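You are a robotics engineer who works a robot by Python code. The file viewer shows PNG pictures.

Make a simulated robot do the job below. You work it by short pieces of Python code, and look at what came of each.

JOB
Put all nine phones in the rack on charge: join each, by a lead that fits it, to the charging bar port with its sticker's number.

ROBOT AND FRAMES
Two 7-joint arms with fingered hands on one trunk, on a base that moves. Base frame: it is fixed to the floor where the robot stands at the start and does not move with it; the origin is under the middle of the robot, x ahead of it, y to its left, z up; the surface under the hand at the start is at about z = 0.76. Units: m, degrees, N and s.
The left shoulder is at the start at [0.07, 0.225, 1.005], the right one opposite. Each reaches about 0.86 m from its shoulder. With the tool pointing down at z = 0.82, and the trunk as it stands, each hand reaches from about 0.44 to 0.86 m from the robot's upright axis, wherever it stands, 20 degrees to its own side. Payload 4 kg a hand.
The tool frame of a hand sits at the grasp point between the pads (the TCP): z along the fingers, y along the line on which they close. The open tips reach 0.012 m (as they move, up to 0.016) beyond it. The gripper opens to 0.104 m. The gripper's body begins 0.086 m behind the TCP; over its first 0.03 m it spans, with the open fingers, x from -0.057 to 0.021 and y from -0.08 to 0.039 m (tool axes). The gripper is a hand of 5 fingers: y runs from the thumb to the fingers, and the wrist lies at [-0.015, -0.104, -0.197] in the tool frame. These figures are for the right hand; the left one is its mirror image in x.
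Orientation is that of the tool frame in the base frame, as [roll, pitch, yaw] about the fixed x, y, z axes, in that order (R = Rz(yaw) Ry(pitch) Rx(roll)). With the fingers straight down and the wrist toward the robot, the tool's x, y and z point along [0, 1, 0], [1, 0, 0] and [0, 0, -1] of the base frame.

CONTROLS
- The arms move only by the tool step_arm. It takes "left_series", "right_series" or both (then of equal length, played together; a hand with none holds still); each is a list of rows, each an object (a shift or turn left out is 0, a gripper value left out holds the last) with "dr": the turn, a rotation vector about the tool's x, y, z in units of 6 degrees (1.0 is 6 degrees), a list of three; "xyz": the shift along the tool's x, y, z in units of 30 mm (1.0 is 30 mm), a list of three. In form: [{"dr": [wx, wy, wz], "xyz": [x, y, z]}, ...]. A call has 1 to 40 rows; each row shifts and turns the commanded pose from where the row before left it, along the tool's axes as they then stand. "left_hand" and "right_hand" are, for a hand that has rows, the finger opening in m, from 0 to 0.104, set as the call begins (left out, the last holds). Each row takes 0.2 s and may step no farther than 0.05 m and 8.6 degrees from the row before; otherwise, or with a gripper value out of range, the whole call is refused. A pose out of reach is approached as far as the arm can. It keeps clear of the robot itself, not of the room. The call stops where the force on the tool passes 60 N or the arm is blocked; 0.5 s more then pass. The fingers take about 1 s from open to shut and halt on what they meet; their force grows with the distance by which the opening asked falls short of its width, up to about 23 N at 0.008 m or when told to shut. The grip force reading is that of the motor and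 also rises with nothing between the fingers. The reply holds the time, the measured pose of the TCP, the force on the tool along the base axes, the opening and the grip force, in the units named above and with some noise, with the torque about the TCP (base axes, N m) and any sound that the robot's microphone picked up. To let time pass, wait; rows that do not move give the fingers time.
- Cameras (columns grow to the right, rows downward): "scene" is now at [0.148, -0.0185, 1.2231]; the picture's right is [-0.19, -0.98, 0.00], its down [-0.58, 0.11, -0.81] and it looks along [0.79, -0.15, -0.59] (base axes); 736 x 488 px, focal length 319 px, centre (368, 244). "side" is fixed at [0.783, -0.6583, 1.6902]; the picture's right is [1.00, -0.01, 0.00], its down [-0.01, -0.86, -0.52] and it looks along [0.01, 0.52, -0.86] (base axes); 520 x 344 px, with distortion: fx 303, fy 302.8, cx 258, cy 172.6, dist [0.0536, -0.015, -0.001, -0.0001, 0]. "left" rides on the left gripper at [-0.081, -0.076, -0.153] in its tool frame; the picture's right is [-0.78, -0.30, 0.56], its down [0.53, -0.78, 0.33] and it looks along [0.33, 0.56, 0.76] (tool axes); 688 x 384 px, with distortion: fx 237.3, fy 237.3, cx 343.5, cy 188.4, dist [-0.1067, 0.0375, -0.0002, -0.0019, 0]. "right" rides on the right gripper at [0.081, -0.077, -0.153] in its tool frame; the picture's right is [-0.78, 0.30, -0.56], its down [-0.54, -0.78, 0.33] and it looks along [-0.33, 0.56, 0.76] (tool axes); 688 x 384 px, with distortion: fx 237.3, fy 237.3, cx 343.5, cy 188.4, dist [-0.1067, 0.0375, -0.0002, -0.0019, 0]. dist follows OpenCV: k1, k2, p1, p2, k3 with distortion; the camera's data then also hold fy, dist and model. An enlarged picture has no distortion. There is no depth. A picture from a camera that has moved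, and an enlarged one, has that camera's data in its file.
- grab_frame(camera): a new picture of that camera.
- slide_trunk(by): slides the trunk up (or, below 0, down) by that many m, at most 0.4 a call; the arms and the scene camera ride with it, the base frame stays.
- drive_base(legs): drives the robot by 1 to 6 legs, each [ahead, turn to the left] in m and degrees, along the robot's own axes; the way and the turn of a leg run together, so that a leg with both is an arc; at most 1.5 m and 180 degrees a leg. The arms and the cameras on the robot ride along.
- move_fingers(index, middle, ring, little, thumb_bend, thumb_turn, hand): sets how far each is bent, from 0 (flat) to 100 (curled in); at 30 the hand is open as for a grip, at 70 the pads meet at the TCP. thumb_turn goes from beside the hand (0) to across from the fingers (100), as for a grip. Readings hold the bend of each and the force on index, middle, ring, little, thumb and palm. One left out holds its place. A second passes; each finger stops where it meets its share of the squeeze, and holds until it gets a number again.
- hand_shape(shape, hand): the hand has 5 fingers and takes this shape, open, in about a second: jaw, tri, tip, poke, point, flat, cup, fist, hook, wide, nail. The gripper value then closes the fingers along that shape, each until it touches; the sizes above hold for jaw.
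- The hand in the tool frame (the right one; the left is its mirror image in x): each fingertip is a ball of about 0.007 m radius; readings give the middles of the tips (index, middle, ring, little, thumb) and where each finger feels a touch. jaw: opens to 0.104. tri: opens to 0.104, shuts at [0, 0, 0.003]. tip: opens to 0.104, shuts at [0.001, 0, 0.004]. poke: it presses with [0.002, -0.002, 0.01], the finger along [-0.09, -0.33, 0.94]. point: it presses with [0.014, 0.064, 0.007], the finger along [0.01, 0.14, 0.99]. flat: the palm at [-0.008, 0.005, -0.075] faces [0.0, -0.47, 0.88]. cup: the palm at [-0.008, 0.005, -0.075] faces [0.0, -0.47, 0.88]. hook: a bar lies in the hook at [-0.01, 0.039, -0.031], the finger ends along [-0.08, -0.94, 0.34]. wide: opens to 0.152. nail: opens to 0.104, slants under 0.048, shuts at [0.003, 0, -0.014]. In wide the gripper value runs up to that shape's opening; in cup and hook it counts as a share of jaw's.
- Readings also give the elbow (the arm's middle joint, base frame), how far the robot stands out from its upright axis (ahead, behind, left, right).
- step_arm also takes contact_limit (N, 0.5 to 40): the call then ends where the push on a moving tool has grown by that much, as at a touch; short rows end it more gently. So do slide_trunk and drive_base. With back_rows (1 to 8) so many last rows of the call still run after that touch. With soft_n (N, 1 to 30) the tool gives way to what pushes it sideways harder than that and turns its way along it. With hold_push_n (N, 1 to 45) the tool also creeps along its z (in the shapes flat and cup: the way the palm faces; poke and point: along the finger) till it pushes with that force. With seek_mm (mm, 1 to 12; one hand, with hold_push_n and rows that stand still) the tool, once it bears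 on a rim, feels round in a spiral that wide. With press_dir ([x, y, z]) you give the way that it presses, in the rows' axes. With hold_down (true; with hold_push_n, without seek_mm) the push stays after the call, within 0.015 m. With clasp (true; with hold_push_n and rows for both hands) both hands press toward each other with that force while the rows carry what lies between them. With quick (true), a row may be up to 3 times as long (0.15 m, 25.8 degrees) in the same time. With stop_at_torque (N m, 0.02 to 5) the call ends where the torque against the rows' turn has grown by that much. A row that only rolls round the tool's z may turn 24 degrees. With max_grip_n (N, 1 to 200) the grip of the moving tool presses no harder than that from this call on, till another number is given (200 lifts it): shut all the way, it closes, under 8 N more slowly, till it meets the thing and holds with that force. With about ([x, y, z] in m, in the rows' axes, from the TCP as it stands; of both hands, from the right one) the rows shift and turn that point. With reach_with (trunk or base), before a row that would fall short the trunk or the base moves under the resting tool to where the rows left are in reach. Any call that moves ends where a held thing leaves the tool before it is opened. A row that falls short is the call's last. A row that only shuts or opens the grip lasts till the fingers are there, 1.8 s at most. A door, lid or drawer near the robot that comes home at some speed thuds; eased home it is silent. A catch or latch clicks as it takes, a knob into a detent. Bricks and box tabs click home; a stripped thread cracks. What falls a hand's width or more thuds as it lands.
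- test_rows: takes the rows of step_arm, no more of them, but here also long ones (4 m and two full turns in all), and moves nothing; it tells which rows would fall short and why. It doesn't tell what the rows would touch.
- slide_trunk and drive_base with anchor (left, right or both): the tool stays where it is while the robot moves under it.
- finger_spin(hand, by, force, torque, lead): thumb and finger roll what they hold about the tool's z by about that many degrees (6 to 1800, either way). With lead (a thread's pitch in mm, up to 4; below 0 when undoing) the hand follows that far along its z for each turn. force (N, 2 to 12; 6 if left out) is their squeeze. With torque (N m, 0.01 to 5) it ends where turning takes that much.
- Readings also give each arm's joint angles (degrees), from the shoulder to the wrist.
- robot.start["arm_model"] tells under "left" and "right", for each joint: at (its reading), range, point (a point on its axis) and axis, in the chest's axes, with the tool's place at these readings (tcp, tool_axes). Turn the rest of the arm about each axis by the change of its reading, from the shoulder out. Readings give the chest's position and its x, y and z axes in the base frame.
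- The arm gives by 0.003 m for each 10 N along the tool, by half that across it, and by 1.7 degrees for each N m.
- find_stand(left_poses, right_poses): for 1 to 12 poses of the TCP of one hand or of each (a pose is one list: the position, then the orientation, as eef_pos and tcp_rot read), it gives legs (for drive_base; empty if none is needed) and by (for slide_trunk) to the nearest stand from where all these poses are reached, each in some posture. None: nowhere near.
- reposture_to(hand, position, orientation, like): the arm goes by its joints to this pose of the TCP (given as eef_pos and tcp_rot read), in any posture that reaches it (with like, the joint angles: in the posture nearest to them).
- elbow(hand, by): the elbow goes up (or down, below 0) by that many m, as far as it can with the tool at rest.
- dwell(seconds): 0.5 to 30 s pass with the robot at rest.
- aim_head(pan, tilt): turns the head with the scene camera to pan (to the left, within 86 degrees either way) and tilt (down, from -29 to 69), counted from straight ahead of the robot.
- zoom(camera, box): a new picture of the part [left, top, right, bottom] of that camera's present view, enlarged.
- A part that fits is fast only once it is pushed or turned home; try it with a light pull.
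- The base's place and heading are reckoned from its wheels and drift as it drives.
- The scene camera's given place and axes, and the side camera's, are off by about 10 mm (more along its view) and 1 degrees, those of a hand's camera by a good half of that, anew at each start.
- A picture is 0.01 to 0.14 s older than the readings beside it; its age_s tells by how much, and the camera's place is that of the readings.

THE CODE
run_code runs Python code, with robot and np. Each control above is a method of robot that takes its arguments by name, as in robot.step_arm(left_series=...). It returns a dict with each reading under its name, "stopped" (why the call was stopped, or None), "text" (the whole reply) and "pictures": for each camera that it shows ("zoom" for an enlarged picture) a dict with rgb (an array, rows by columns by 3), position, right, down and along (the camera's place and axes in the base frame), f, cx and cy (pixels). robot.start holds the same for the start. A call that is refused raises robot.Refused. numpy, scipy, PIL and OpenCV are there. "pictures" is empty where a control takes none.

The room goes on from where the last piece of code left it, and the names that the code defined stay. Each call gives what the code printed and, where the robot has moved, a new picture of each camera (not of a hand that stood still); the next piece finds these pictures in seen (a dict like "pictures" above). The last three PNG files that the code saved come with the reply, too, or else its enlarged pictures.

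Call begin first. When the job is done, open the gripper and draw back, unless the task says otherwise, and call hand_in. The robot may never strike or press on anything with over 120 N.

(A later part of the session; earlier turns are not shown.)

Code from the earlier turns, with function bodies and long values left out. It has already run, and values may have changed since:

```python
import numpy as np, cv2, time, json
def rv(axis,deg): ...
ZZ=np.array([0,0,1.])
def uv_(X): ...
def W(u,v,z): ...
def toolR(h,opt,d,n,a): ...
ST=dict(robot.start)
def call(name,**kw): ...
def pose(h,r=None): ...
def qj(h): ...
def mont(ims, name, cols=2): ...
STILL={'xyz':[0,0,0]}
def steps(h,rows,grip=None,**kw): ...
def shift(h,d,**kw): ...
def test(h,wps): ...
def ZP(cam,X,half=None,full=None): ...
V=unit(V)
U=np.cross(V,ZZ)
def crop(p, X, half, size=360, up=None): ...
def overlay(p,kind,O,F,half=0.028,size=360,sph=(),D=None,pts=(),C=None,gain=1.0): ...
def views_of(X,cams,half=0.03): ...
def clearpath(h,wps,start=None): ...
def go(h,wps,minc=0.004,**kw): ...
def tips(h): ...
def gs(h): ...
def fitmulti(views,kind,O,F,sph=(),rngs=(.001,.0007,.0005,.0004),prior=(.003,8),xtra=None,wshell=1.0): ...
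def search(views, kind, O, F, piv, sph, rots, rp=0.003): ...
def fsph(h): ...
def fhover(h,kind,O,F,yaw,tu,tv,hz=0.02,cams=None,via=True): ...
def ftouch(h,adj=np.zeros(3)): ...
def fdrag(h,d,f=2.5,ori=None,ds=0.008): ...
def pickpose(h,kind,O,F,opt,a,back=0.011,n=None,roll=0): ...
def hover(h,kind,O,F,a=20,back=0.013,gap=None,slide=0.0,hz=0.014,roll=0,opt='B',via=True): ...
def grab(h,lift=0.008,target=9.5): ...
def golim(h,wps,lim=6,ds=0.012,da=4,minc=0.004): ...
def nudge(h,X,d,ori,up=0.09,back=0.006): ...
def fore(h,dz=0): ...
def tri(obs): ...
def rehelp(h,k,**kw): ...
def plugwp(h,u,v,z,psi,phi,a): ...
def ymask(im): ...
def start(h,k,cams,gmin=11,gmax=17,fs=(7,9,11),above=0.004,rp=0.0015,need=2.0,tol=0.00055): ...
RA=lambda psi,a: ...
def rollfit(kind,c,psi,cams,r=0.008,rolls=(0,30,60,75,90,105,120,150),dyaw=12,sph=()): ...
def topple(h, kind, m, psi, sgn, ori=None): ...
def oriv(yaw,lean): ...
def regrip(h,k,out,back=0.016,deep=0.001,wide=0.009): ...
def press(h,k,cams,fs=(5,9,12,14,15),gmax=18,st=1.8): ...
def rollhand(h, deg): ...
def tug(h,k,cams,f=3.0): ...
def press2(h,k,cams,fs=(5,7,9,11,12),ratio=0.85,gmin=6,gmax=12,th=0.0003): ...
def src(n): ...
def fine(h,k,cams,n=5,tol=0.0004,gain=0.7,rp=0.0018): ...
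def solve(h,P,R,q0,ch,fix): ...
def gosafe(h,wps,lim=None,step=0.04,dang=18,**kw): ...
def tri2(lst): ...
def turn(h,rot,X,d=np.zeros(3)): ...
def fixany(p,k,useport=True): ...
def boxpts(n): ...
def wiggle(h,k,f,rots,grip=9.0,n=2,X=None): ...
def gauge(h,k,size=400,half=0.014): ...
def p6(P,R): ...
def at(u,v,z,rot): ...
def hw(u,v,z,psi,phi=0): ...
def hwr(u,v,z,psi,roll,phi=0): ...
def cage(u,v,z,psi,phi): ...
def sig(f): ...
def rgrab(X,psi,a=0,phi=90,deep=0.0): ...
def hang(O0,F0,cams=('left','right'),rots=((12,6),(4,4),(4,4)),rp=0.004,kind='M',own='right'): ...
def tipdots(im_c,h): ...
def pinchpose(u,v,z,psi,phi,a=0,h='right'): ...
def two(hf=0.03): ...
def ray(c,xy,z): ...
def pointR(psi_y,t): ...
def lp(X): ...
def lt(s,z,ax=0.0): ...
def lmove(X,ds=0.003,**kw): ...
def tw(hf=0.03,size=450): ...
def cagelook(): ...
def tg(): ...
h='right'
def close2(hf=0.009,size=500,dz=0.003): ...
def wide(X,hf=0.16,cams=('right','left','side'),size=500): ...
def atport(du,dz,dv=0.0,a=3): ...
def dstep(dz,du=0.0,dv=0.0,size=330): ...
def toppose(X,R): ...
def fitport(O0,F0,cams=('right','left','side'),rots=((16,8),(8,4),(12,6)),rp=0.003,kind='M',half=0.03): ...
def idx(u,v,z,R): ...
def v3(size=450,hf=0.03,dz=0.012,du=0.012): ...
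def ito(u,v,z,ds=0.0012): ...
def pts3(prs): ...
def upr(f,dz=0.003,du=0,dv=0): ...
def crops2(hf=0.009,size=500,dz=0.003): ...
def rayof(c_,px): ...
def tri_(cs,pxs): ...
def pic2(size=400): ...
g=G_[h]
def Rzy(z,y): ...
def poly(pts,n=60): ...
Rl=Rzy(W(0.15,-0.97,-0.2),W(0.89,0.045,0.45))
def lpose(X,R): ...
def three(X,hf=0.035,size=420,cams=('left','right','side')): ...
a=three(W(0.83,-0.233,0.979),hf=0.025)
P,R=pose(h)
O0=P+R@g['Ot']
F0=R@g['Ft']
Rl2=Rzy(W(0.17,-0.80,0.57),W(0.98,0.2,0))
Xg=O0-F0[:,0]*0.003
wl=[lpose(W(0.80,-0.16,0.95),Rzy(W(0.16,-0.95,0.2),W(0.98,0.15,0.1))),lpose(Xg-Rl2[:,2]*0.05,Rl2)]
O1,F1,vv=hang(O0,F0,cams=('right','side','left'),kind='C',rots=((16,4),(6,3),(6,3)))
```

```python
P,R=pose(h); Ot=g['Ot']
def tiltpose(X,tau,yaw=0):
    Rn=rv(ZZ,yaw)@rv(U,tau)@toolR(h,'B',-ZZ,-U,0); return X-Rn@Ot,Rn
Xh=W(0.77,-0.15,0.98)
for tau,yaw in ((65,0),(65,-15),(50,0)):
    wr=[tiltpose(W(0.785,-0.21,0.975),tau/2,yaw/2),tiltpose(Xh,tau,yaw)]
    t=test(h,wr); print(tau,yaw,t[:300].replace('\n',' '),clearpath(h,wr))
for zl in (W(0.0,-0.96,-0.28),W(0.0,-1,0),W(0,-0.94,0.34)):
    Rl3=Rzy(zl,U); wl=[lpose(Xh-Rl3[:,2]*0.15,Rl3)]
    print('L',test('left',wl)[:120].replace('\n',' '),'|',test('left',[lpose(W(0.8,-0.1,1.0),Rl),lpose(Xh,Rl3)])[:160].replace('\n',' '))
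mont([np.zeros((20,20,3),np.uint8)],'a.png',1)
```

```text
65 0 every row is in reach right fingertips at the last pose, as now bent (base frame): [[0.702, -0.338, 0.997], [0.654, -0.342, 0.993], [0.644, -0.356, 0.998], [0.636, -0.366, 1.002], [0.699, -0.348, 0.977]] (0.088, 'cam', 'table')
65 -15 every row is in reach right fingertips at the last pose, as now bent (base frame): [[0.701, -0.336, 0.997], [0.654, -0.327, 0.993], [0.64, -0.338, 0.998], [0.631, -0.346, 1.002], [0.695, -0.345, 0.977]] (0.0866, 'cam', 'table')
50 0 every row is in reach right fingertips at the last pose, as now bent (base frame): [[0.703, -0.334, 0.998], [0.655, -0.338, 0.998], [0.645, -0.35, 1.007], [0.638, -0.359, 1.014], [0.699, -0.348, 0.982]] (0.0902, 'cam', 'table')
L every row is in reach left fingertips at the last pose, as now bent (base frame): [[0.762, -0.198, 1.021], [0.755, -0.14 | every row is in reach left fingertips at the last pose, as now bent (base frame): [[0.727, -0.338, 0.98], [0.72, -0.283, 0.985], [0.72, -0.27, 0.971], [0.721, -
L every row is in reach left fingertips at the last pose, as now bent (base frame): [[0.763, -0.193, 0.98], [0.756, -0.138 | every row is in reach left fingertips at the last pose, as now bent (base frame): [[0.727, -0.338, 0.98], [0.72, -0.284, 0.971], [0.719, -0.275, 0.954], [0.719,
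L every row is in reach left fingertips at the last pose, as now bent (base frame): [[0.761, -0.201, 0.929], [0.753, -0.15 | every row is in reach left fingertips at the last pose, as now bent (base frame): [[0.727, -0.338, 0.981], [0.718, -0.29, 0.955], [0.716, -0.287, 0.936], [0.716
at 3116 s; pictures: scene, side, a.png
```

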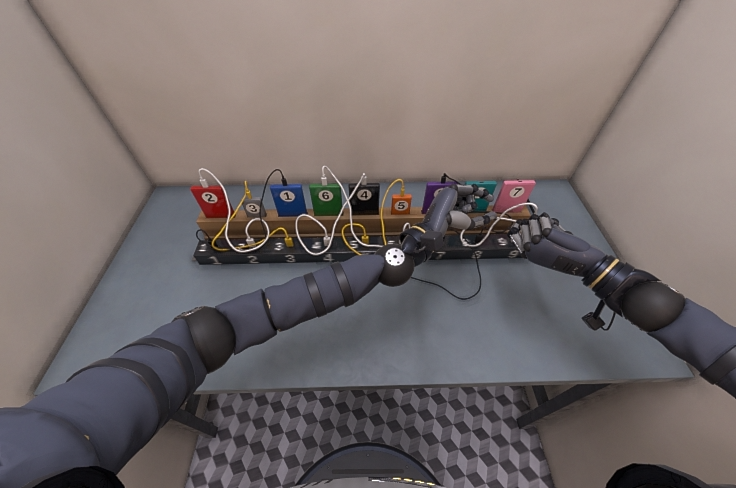

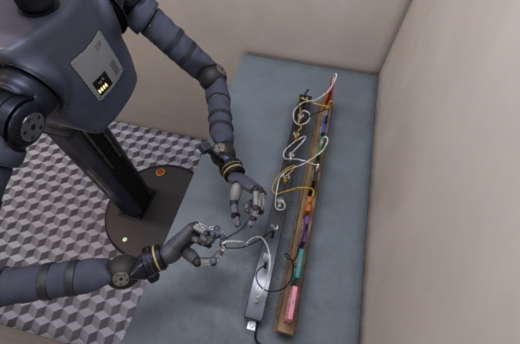

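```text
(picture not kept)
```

```python
Rl3=Rzy(W(0,-1,0),U)
gosafe('left',[lpose(W(0.80,-0.10,0.99),Rl),lpose(W(0.775,-0.06,0.98),Rl3)],ds=0.015)
wr=[tiltpose(W(0.785,-0.21,0.975),32),tiltpose(Xh,65)]
for w_ in wr:
    go(h,[w_],ds=0.008,da=3); gs(h); print(np.round(qj(h)),uv_(ST['right_elbow']))
steps(h,[STILL]*2)
mont(three(Xh-V*0.005,hf=0.03,size=450,cams=('left','right','scene','side')),'a.png',4)
```

```text
wp [ 0.8028 -0.0962  0.9922] elbow [0.5605 0.3774 0.9715] [ 40.  21. -71.  98. 123.  21. -19.] (0.1459, 'kn_l', 'ph4')
wp [ 0.7761 -0.0586  0.9793] elbow [0.54   0.4184 0.972 ] [ 37.  29. -70. 104. 138.  14.  -4.] (0.1414, 'kn_l', 'bar')
gap 0.0068 motor 5.3 ff [5.1, 0.0, 0.0, 0.1, 5.4] tips [0.0028, 0.0096, -0.0135] [0.0027, -0.0133, -0.0148] touch ([-0.0006, 0.0036, -0.0073], [0.0, -0.0085, -0.008]) F [0.1, -0.4, -0.1] z 0.9911
[-15.  49.  -9. 114.  19.  25. -39.] [ 0.3039 -0.4171  0.9882]
gap 0.0068 motor 6.0 ff [5.0, 0.1, 0.0, 0.1, 5.3] tips [0.0028, 0.0096, -0.0135] [0.0027, -0.0133, -0.0148] touch ([-0.0013, 0.0031, -0.0078], [-0.0011, -0.0073, -0.0079]) F [-0.4, -0.1, -0.4] z 0.9929
[-15.  28. -13. 113.  28.  33. -36.] [ 0.2876 -0.3243  0.9167]
at 3128 s; pictures: scene, right, left, side, a.png
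```

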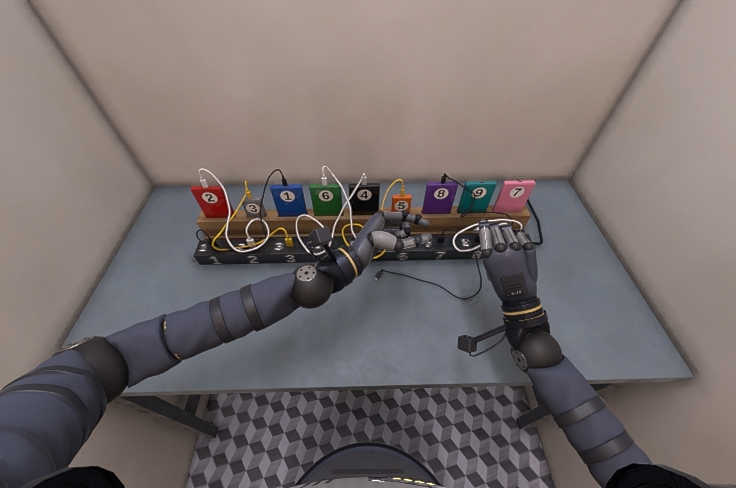

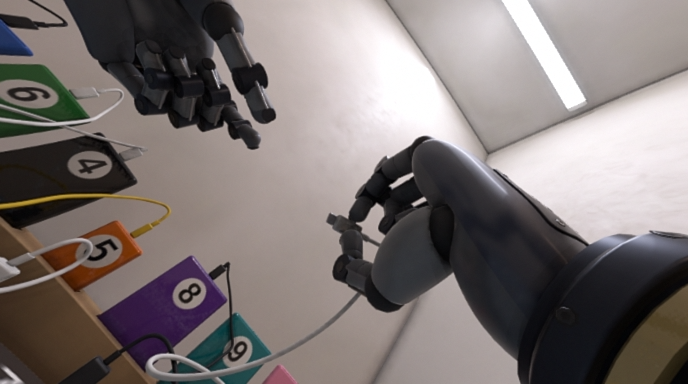

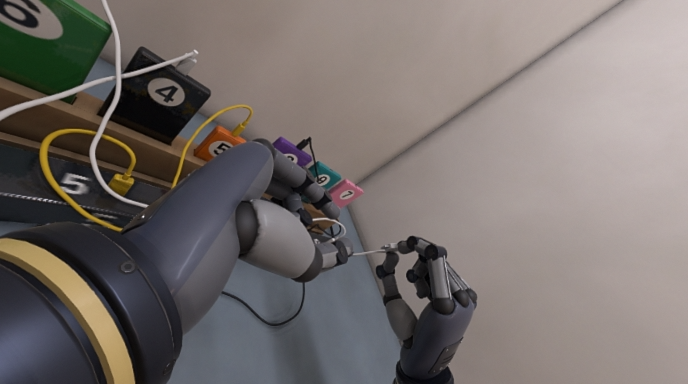

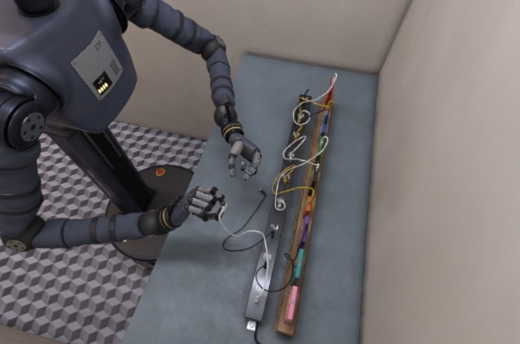

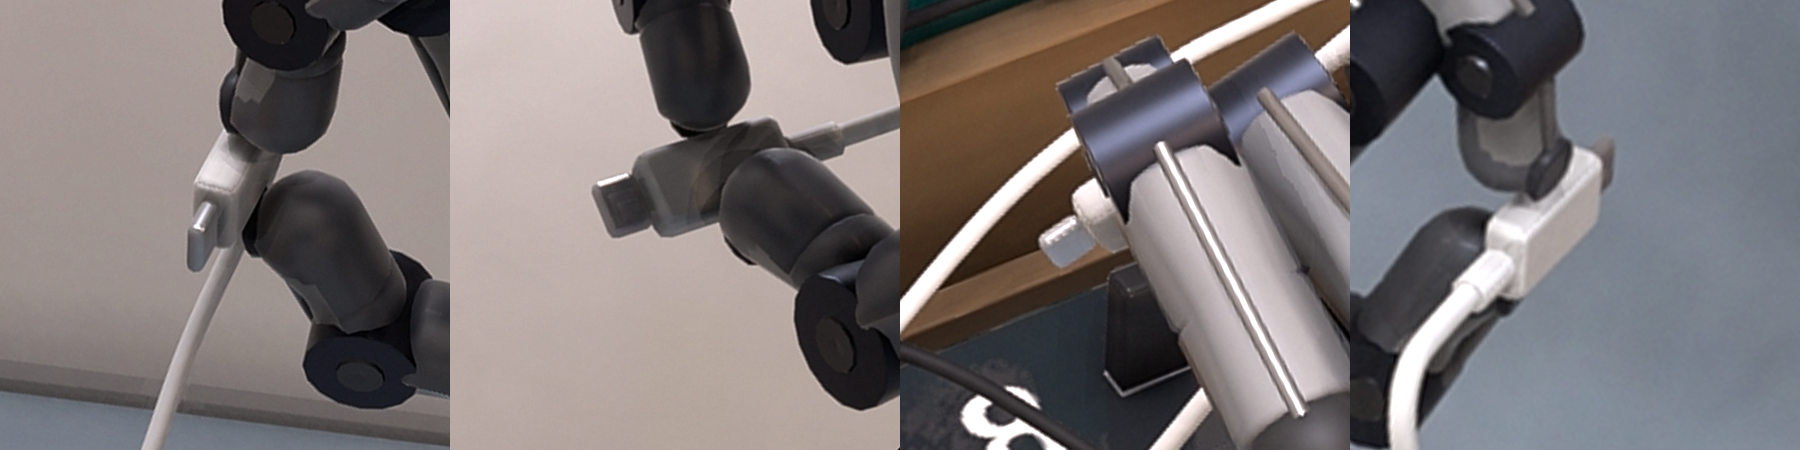

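```python
def fitair(O0,F0,cams,ownh,kind,rots=((12,4),(12,4),(12,4)),rp=0.004,sig=0.0015,sph=None):
    vs=[]
    for c_ in cams:
        p=ZP(c_,O0-F0[:,0]*0.008,0.035)
        if p is not None: p['sig']=0.0001 if c_==ownh else sig; vs.append(p)
    sph=(fsph('right')+fsph('left')) if sph is None else sph
    O1,F1=search(vs,kind,O0,F0,O0-F0[:,0]*0.01,sph,rots,rp)
    O1,F1,vv,q,S=fitmulti(vs,kind,O1,F1,sph)
    print('fit',q,np.round(S*1000,1).tolist(),'O',np.round(uv_(O1),4),'d',np.round(uv_(F1[:,0]),2),'w',np.round(uv_(F1[:,1]),2),'n',np.round(uv_(F1[:,2]),2))
    for hh in ('left','right'): print('  ',hh,'tips in plug frame',np.round((tips(hh)[[0,4]]-O1)@F1*1000,1).tolist())
    return O1,F1,vv
P,R=pose(h); O0=P+R@g['Ot']; F0=R@g['Ft']
O1,F1,vv=fitair(O0,F0,('right','left','side','scene'),'right','C')
mont([overlay(p,'C',O1,F1,0.022,420,gain=1.3) for p in vv],'a.png',4)
```

```text
fit [(96, 0.82), (106, 0.86), (102, 0.94), (68, 0.79)] [[-0.0, -0.0], [1.4, 0.4], [0.4, 0.7], [1.8, -0.3]] O [ 0.7695 -0.1508  0.9833] d [ 0.09  0.91 -0.41] w [ 0.14 -0.42 -0.9 ] n [-0.99  0.03 -0.17]
   left tips in plug frame [[83.4, -30.4, -19.5], [81.5, -35.5, 14.7]]
   right tips in plug frame [[-14.0, -13.5, 4.3], [-14.5, 8.9, 8.8]]
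at 3128 s; pictures: a.png
```

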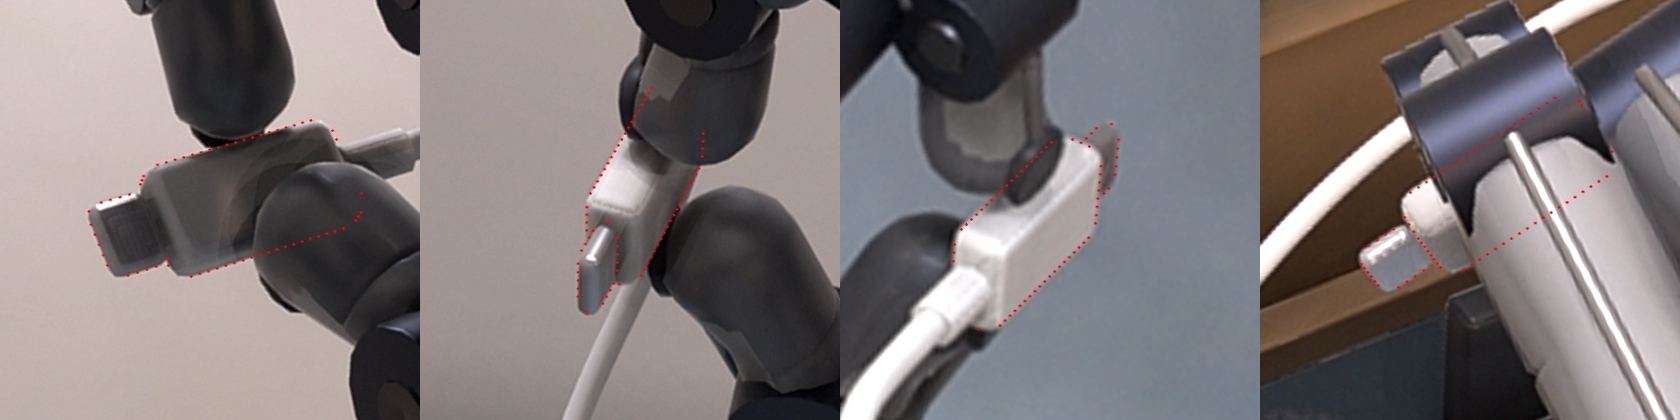

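```python
g['Ot']=R.T@(O1-P); g['Ft']=R.T@F1
Rl3=Rzy(W(0,-1,0)-F1[:,2]*(W(0,-1,0)@F1[:,2]),-F1[:,2])
steps('left',[STILL]*3,grip=0.016)
def lmid(): return np.array(ST['left_fingertips'])[[0,4]].mean(0)
def lto(X,R_): return X-R_@lmid(),R_
Xg=O1+F1@np.array([-0.003,-0.0007,0.0003])
go('left',[lto(Xg+F1[:,0]*0.045,Rl3),lto(Xg+F1[:,0]*0.018,Rl3)],ds=0.008); steps('left',[STILL]*2)
O2,F2,vv=fitair(O1,F1,('left','right','side','scene'),'left','C',rots=((4,4),(4,4),(4,4)))
print(np.round(np.array(ST['left_fingertips'])[[0,4]]*1000,1))
mont([overlay(p,'C',O2,F2,0.03,420,gain=1.3,pts=tips('left')[[0,4]]) for p in vv],'a.png',4)
```

```text
fit [(111, 0.88), (75, 0.75), (102, 0.91), (67, 0.79)] [[0.0, 0.0], [-0.8, -0.8], [1.6, -0.2], [0.6, -1.1]] O [ 0.7709 -0.1508  0.983 ] d [ 0.12  0.87 -0.48] w [ 0.13 -0.49 -0.86] n [-0.98  0.04 -0.17]
   left tips in plug frame [[13.6, -1.5, -14.0], [14.5, -1.0, 17.6]]
   right tips in plug frame [[-15.5, -12.8, 5.4], [-15.6, 9.5, 10.2]]
[[ -1.   15.6   4. ]
 [  0.  -16.    2.8]]
at 3132 s; pictures: scene, left, side, a.png
```

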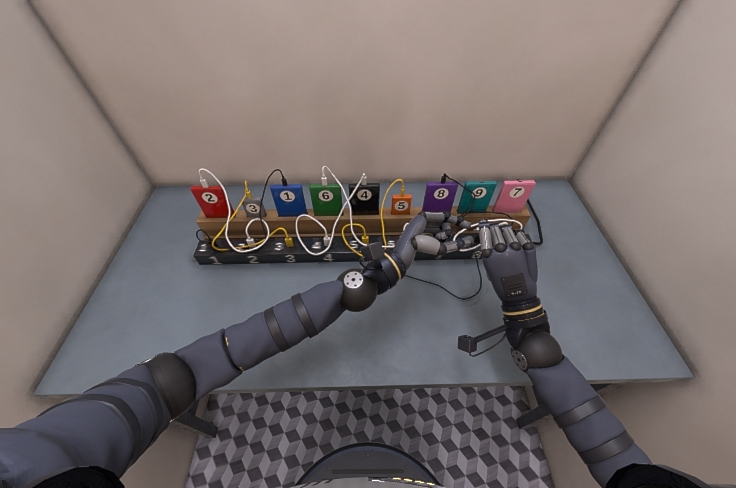

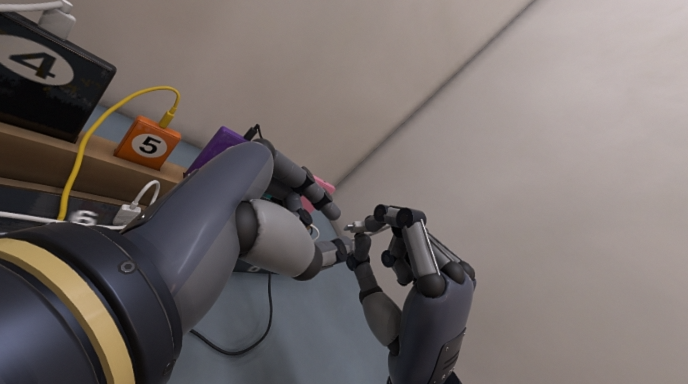

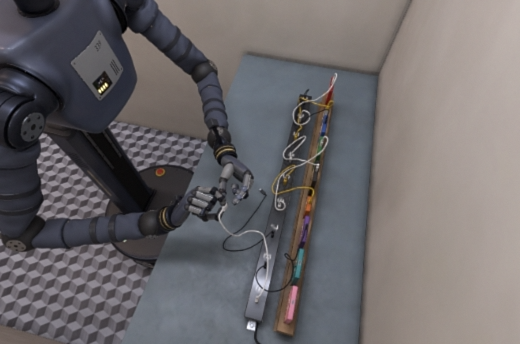

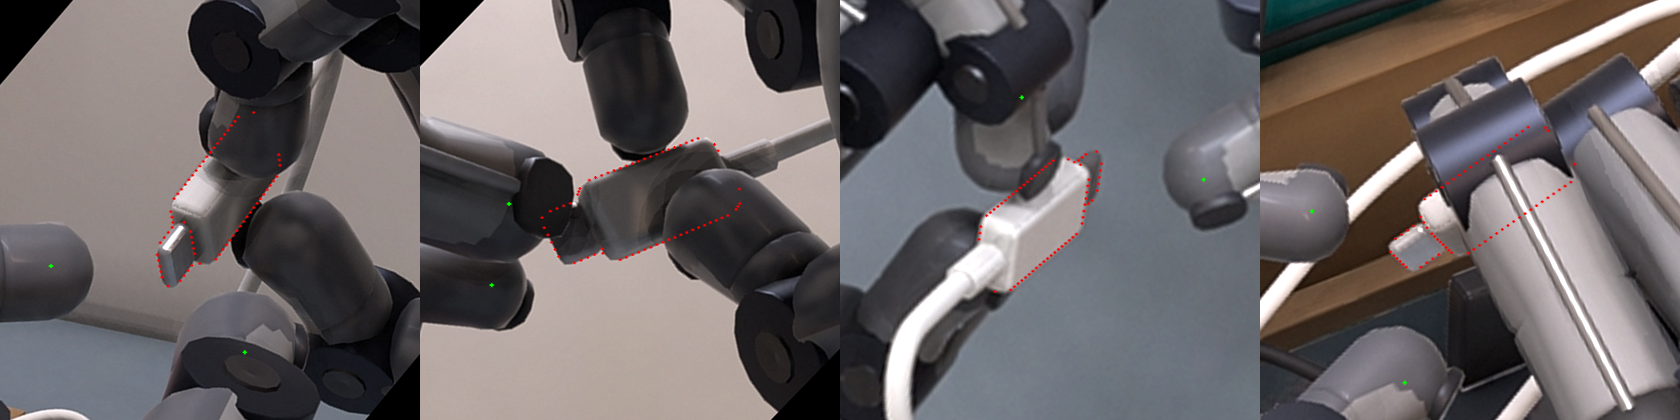

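```python
steps('left',[STILL]*3,grip=0.0125)
tm=tips('left')[[0,4]].mean(0); d_=O2+F2@np.array([-0.003,-0.0007,0.0005])-tm; print(np.round(uv_(d_)*1000,1))
shift('left',d_,ds=0.003); r=steps('left',[STILL]*2); print(r['left_finger forces'],ST['right_finger forces'])
O2,F2,vv=fitair(O2,F2,('left','right','side','scene'),'left','C',rots=((4,4),(4,4),(4,4)),rp=0.002)
mont([overlay(p,'C',O2,F2,0.025,420,gain=1.3,pts=tips('left')[[0,4]]) for p in vv],'a.png',4)
```

```text
[ -0.5 -15.9   9.2]
[0.1, 0.0, 0.0, 0.0, 0.0, 0.0] [5.8, 0.0, 0.0, 0.0, 6.4, 0.1]
fit [(75, 0.8), (59, 0.83), (93, 0.75), (44, 0.98)] [[0.0, 0.0], [-0.7, -0.6], [1.0, -0.1], [0.6, -0.2]] O [ 0.7702 -0.1509  0.9824] d [ 0.12  0.87 -0.48] w [ 0.14 -0.5  -0.86] n [-0.98  0.04 -0.18]
   left tips in plug frame [[-2.7, -2.6, -13.4], [-2.1, -3.5, 12.9]]
   right tips in plug frame [[-15.7, -13.1, 4.4], [-15.7, 9.1, 9.5]]
at 3136 s; pictures: scene, left, side, a.png
```

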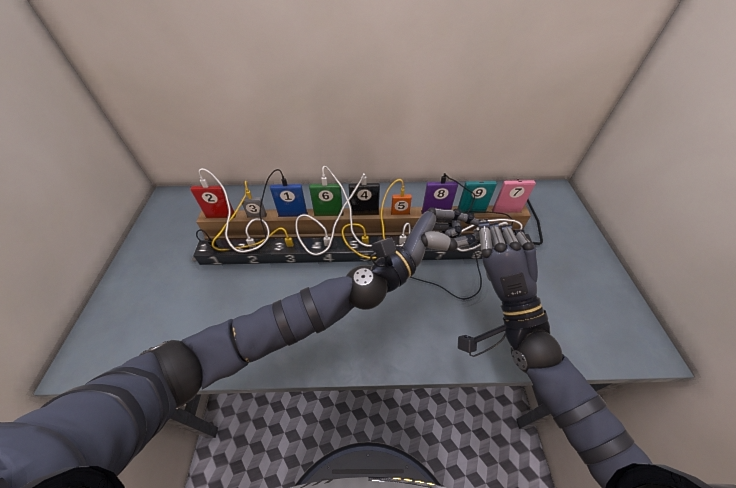

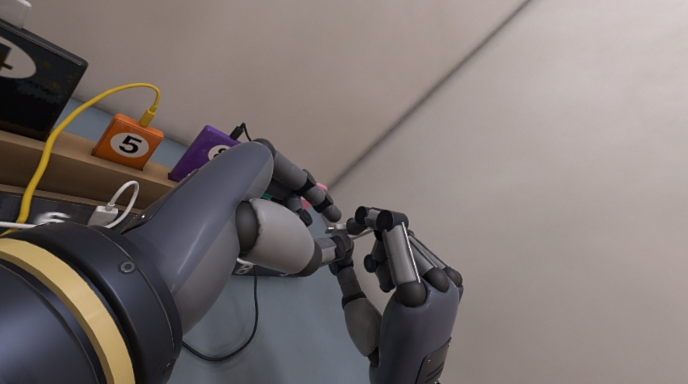

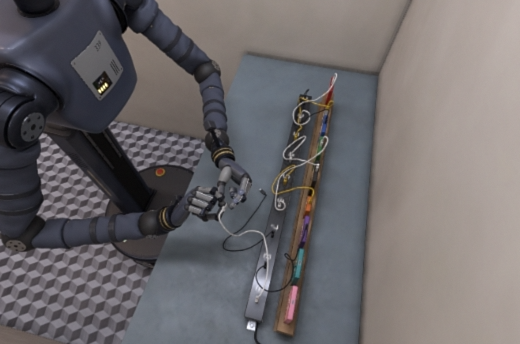

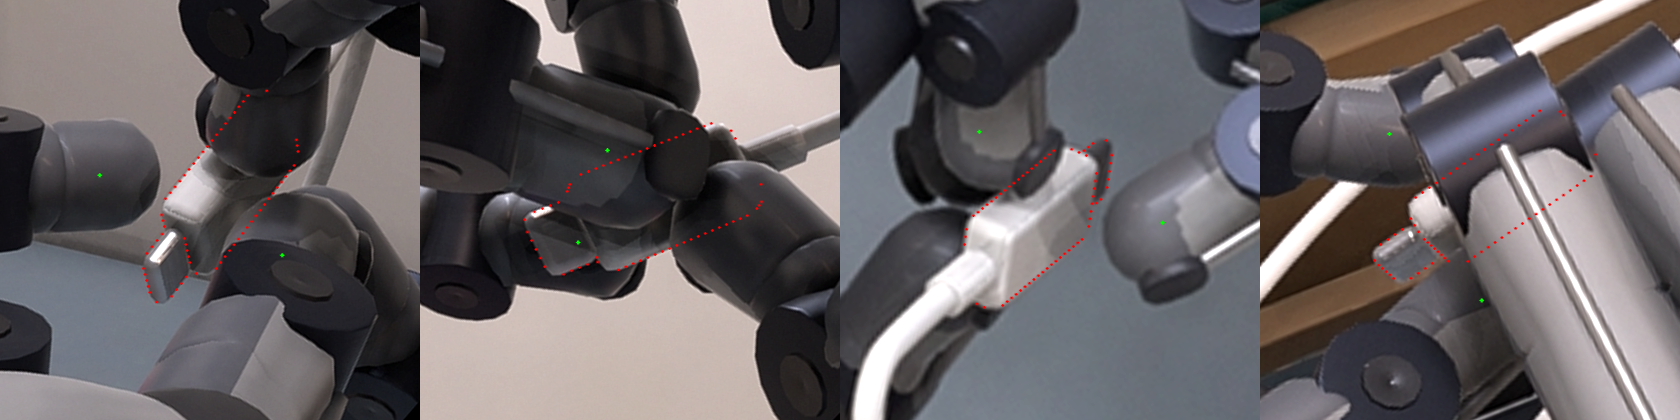

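```python
shift('left',F2@np.array([-0.0011,0.0023,0.0006]),ds=0.0015); r=steps('left',[STILL]*2); print(r['left_finger forces'],ST['right_finger forces'])
O2,F2,vv=fitair(O2,F2,('left','right','side','scene'),'left','C',rots=((4,4),(4,4),(4,4)),rp=0.002)
tp=((tips('left')[[0,4]]-O2)@F2).mean(0)*1000
ims=[overlay(p,'C',O2,F2,0.025,420,gain=1.3,pts=tips('left')[[0,4]]) for p in vv]
if -5.5<tp[0]<-2.3 and abs(tp[1])<2.2 and abs(tp[2])<1.6:
    r=steps('left',[STILL]*7,grip=0.0,max_grip_n=5); gs('left'); gs(h)
    ims+=three(O2-F2[:,0]*0.008,hf=0.025,size=420,cams=('left','right','side','scene'))
mont(ims,'a.png',4)
```

```text
[0.1, 0.0, 0.0, 0.0, 0.1, 0.0] [4.5, 0.1, 0.1, 0.0, 5.5, 0.1]
fit [(91, 0.85), (56, 0.75), (90, 0.74), (55, 0.98)] [[0.0, 0.0], [-0.9, -1.0], [2.0, -0.2], [0.3, -1.5]] O [ 0.7715 -0.1506  0.9831] d [ 0.13  0.88 -0.46] w [ 0.19 -0.48 -0.86] n [-0.97  0.02 -0.23]
   left tips in plug frame [[-3.5, 0.7, -11.9], [-3.1, -1.4, 14.4]]
   right tips in plug frame [[-14.5, -12.6, 5.9], [-16.0, 9.0, 11.2]]
gap 0.0029 motor 5.8 ff [4.5, 0.0, 0.0, 0.0, 5.4] tips [-0.0014, 0.0072, 0.0044] [0.0008, -0.0108, 0.0036] touch ([-0.001, 0.0014, 0.0054], [0.0016, -0.0081, 0.0057]) F [-0.2, 0.8, 0.1] z 0.9852
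gap 0.0065 motor 5.9 ff [4.4, 0.0, 0.0, 0.0, 8.2] tips [0.0039, 0.009, -0.0141] [0.0018, -0.0141, -0.0144] touch ([-0.0015, 0.004, -0.0081], [0.0022, -0.0093, -0.0097]) F [-0.5, 0.0, -0.5] z 0.9928
at 3139 s; pictures: scene, left, side, a.png
```

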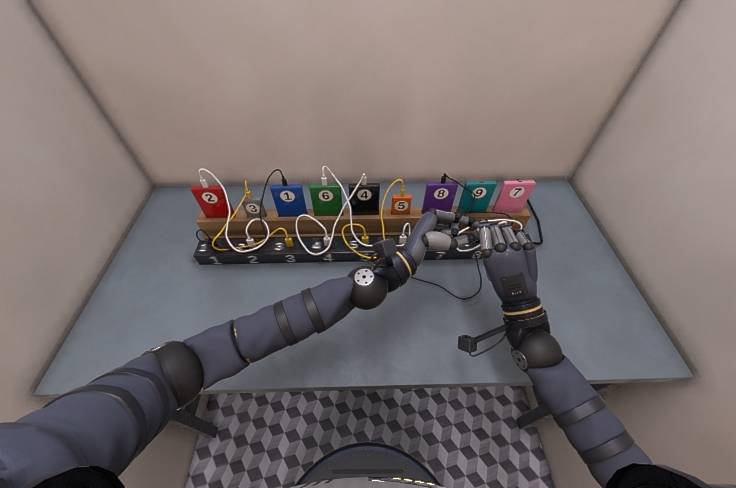

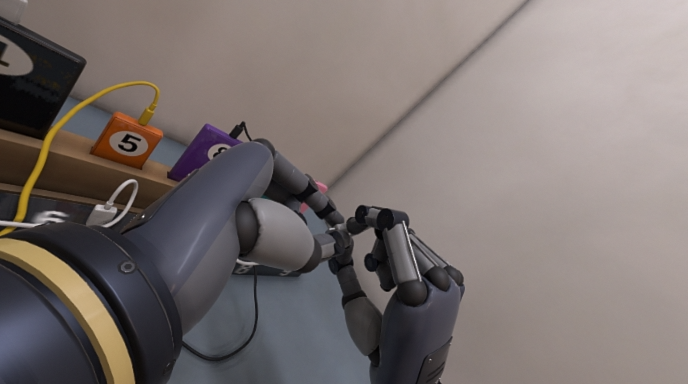

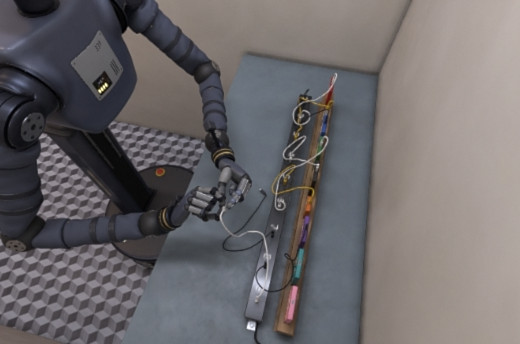

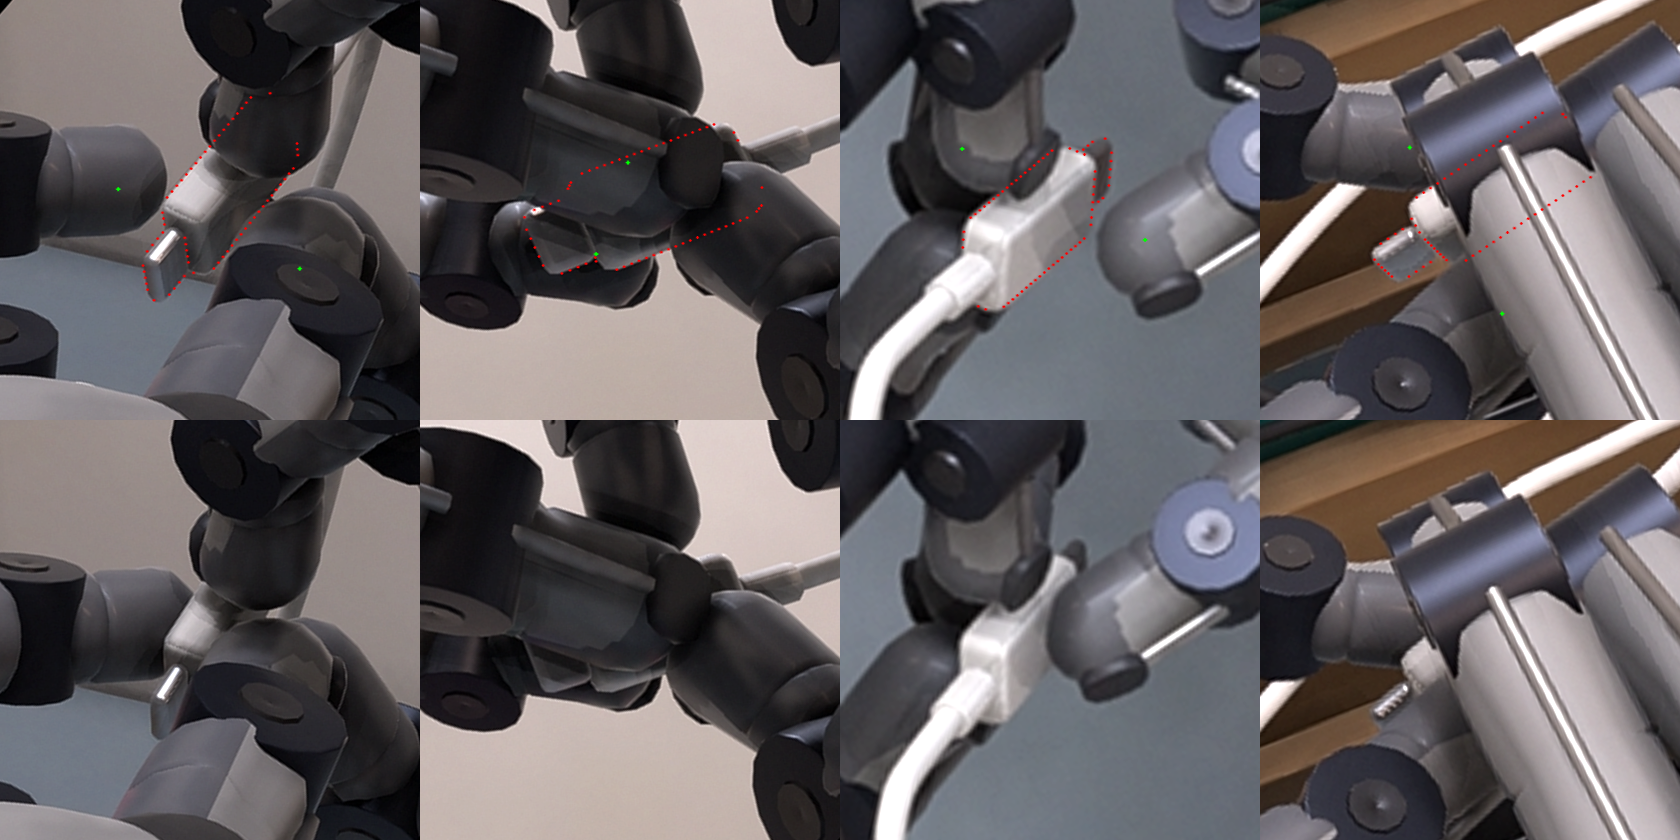

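```python
r=steps('left',[STILL]*2,grip=0.0,max_grip_n=6)
r=steps(h,[STILL]*5,grip=0.021); gs('left'); gs(h)
mont(three(O2-F2[:,0]*0.008,hf=0.03,size=420,cams=('left','right','side','scene')),'a.png',4)
```

```text
gap 0.0021 motor 3.0 ff [2.9, 0.0, 0.1, 0.0, 2.9] tips [-0.0015, 0.0075, 0.0039] [-0.0001, -0.01, 0.0027] touch ([-0.0008, 0.0035, 0.0053], [-0.0012, -0.0039, 0.0035]) F [0.7, -0.6, -0.5] z 0.9857
gap 0.0212 motor 0.1 ff [0.1, 0.0, 0.0, 0.0, 0.0] tips [0.0031, 0.0185, -0.0137] [0.0029, -0.0188, -0.0147] touch None F [0.0, 0.3, -0.6] z 0.9929
at 3142 s; pictures: scene, right, side, a.png
```

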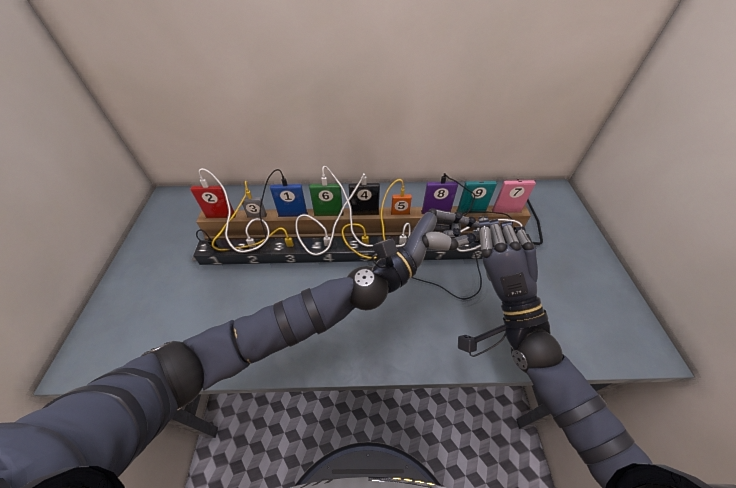

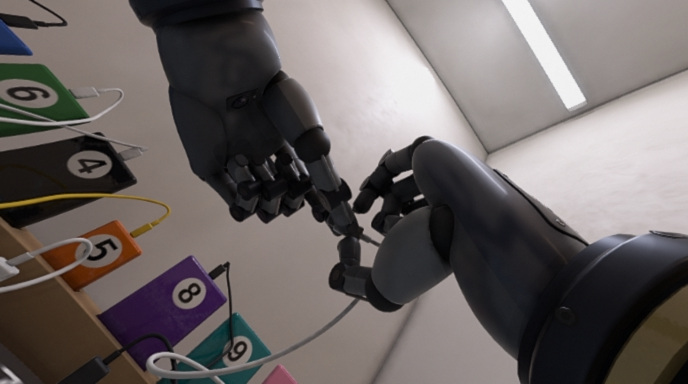

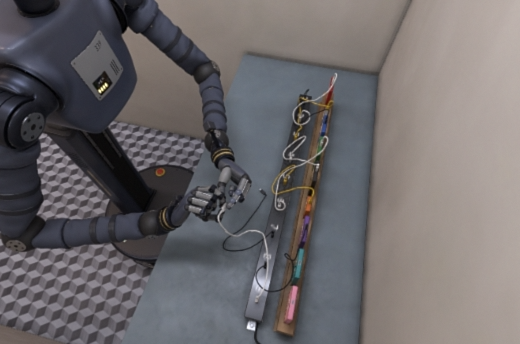

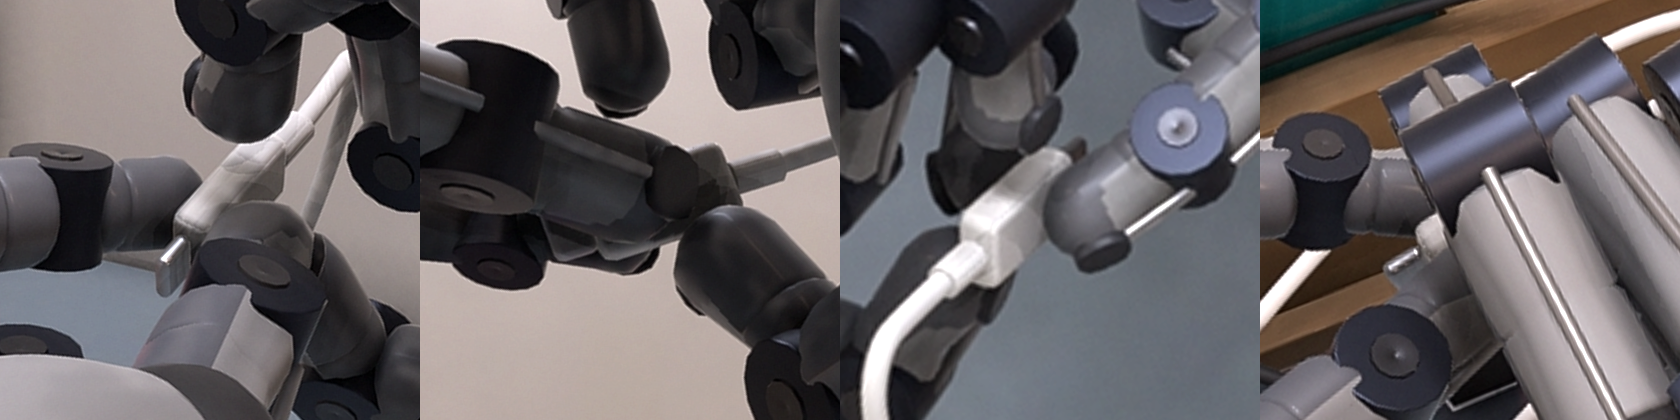

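```python
r=steps('left',[STILL]*3,grip=0.0,max_grip_n=6); gs('left')
shift(h,W(-0.02,-0.004,0.0),ds=0.004); shift(h,W(-0.03,-0.04,0.02),ds=0.01); gs('left')
O2,F2,vv=fitair(O2,F2,('left','right','side','scene'),'left','C',rots=((12,4),(16,4),(16,4)),rp=0.003,sph=fsph('left'))
mont([overlay(p,'C',O2,F2,0.025,420,gain=1.3,pts=tips('left')[[0,4]]) for p in vv],'a.png',4)
```

```text
gap 0.0021 motor 2.9 ff [2.8, 0.1, 0.0, 0.0, 2.9] tips [-0.0015, 0.0075, 0.0039] [-0.0001, -0.01, 0.0027] touch ([-0.0009, 0.0032, 0.0052], [-0.0004, -0.0043, 0.0029]) F [-0.4, 0.1, -0.3] z 0.9857
gap 0.0021 motor 3.2 ff [2.7, 0.0, 0.0, 0.0, 2.8] tips [-0.0015, 0.0075, 0.0039] [-0.0001, -0.01, 0.0027] touch ([0.0, 0.0034, 0.0055], [-0.0009, -0.0047, 0.0027]) F [-1.2, 0.2, 0.3] z 0.9857
fit [(96, 0.91), (86, 0.85), (89, 0.89), (90, 1.0)] [[0.0, 0.0], [-0.7, -0.2], [1.9, -0.5], [-0.0, -1.0]] O [ 0.7698 -0.1503  0.983 ] d [ 0.13  0.9  -0.41] w [ 0.23 -0.43 -0.87] n [-0.97  0.02 -0.26]
   left tips in plug frame [[-5.1, -1.2, -8.8], [-4.1, -2.0, 8.8]]
   right tips in plug frame [[-67.1, -32.3, 43.4], [-67.8, 3.8, 52.8]]
at 3146 s; pictures: scene, right, side, a.png
```

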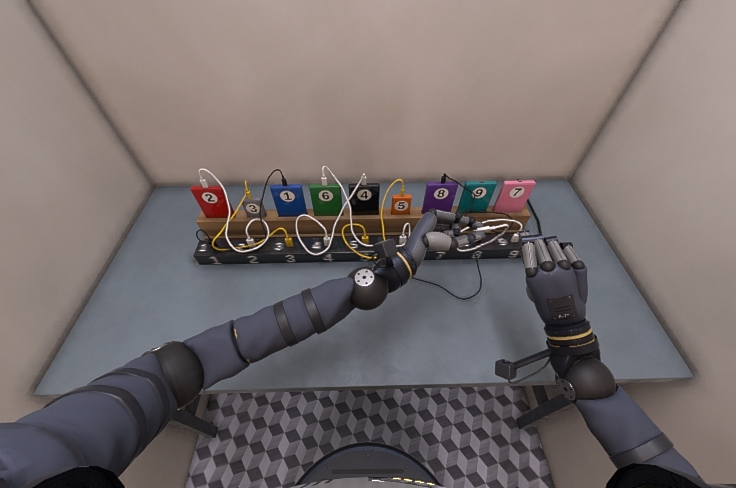

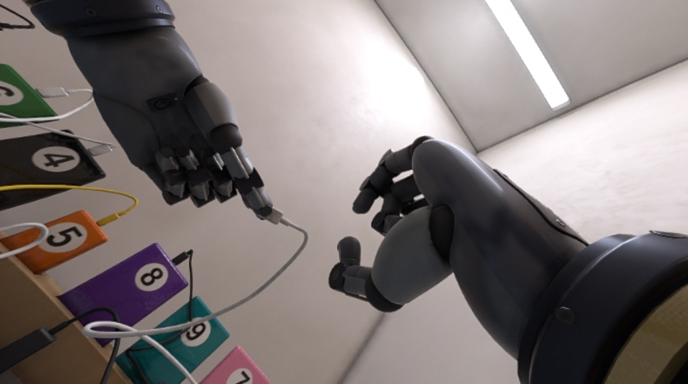

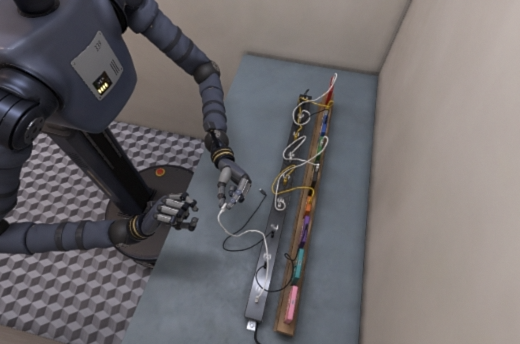

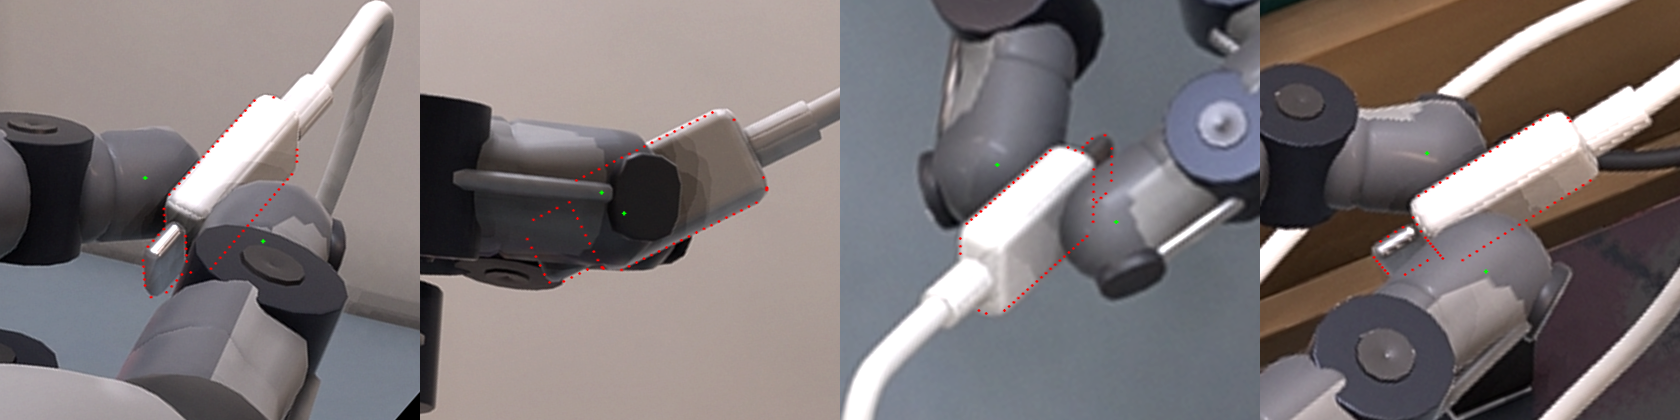

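```python
r=steps('left',[STILL]*3,grip=0.0,max_grip_n=5); gs('left')
def rgrip(O_,F_,al=28):
    a_=np.radians(al); return Rzy(np.cos(a_)*F_[:,0]+np.sin(a_)*F_[:,1],-F_[:,2])
Rr=rgrip(O2,F2); print([np.round(uv_(Rr[:,i]),2) for i in range(3)])
Xr=O2+F2@np.array([-0.0183,0.0005,0])
P,R=pose(h)
w_=[(P+W(-0.02,-0.01,0.04),R),(Xr-Rr[:,2]*0.09+W(-0.02,0,0),Rr)]
print(test(h,w_+[(Xr,Rr)])[:200])
gosafe(h,w_,ds=0.015)
call('hand_shape',shape='tip',hand=h); steps(h,[STILL]*5,grip=0.0125)
def rmid(): return np.array(ST['right_fingertips'])[[0,4]].mean(0)
def rto(X,R_): return X-R_@rmid(),R_
go(h,[rto(Xr-Rr[:,2]*0.06,Rr),rto(Xr-Rr[:,2]*0.028,Rr)],ds=0.008); steps(h,[STILL]*2); gs('left')
O2,F2,vv=fitair(O2,F2,('right','left','side','scene'),'right','C',rots=((8,4),(8,4),(8,4)),rp=0.003)
mont([overlay(p,'C',O2,F2,0.033,420,gain=1.3,pts=tips('right')[[0,4]]) for p in vv],'a.png',4)
```

```text
gap 0.0021 motor 2.9 ff [2.8, 0.0, 0.0, 0.0, 2.8] tips [-0.0015, 0.0075, 0.0039] [-0.0001, -0.01, 0.0027] touch ([-0.0014, 0.0032, 0.0056], [-0.0003, -0.0042, 0.0032]) F [0.5, 0.0, 0.0] z 0.9858
[array([-0.14,  0.8 ,  0.58]), array([ 0.97, -0.02,  0.26]), array([ 0.22,  0.6 , -0.77])]
every row is in reach
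right fingertips at the last pose, as now bent (base frame): [[0.715, -0.359, 1.007], [0.682, -0.381, 1.022], [0.675, -0.398, 1.017], [0.671, -0.41, 1.015], [0.681, -0.351, 0.999
wp [ 0.7083 -0.2165  1.0505] elbow [ 0.2119 -0.3642  0.973 ] [-33.  36.   3. 129.  33.  32. -32.] (0.152, 'forearm0.0', 'wallR')
wp [ 0.7281 -0.2213  1.0591] elbow [ 0.3627 -0.4038  0.9716] [  1.  42.  23. 131.  72. -73.  30.] (0.1168, 'forearm0.0', 'wallR')
gap 0.002 motor 3.2 ff [3.1, 0.0, 0.1, 0.1, 3.1] tips [-0.001, 0.0066, 0.0039] [0.0001, -0.011, 0.0032] touch ([-0.0017, 0.0018, 0.0044], [-0.001, -0.0032, 0.0036]) F [0.0, -0.9, 0.6] z 0.9857
fit [(77, 1.0), (77, 0.94), (60, 0.93), (84, 0.96)] [[-0.0, -0.0], [0.5, 1.5], [0.5, -0.2], [0.6, 0.4]] O [ 0.7677 -0.1505  0.9821] d [ 0.09  0.91 -0.4 ] w [ 0.21 -0.42 -0.89] n [-0.97 -0.   -0.23]
   left tips in plug frame [[-5.0, -1.5, -10.0], [-4.1, -1.9, 7.6]]
   right tips in plug frame [[-39.5, -13.1, -14.4], [-40.1, -13.6, 13.4]]
at 3163 s; pictures: scene, right, side, a.png
```

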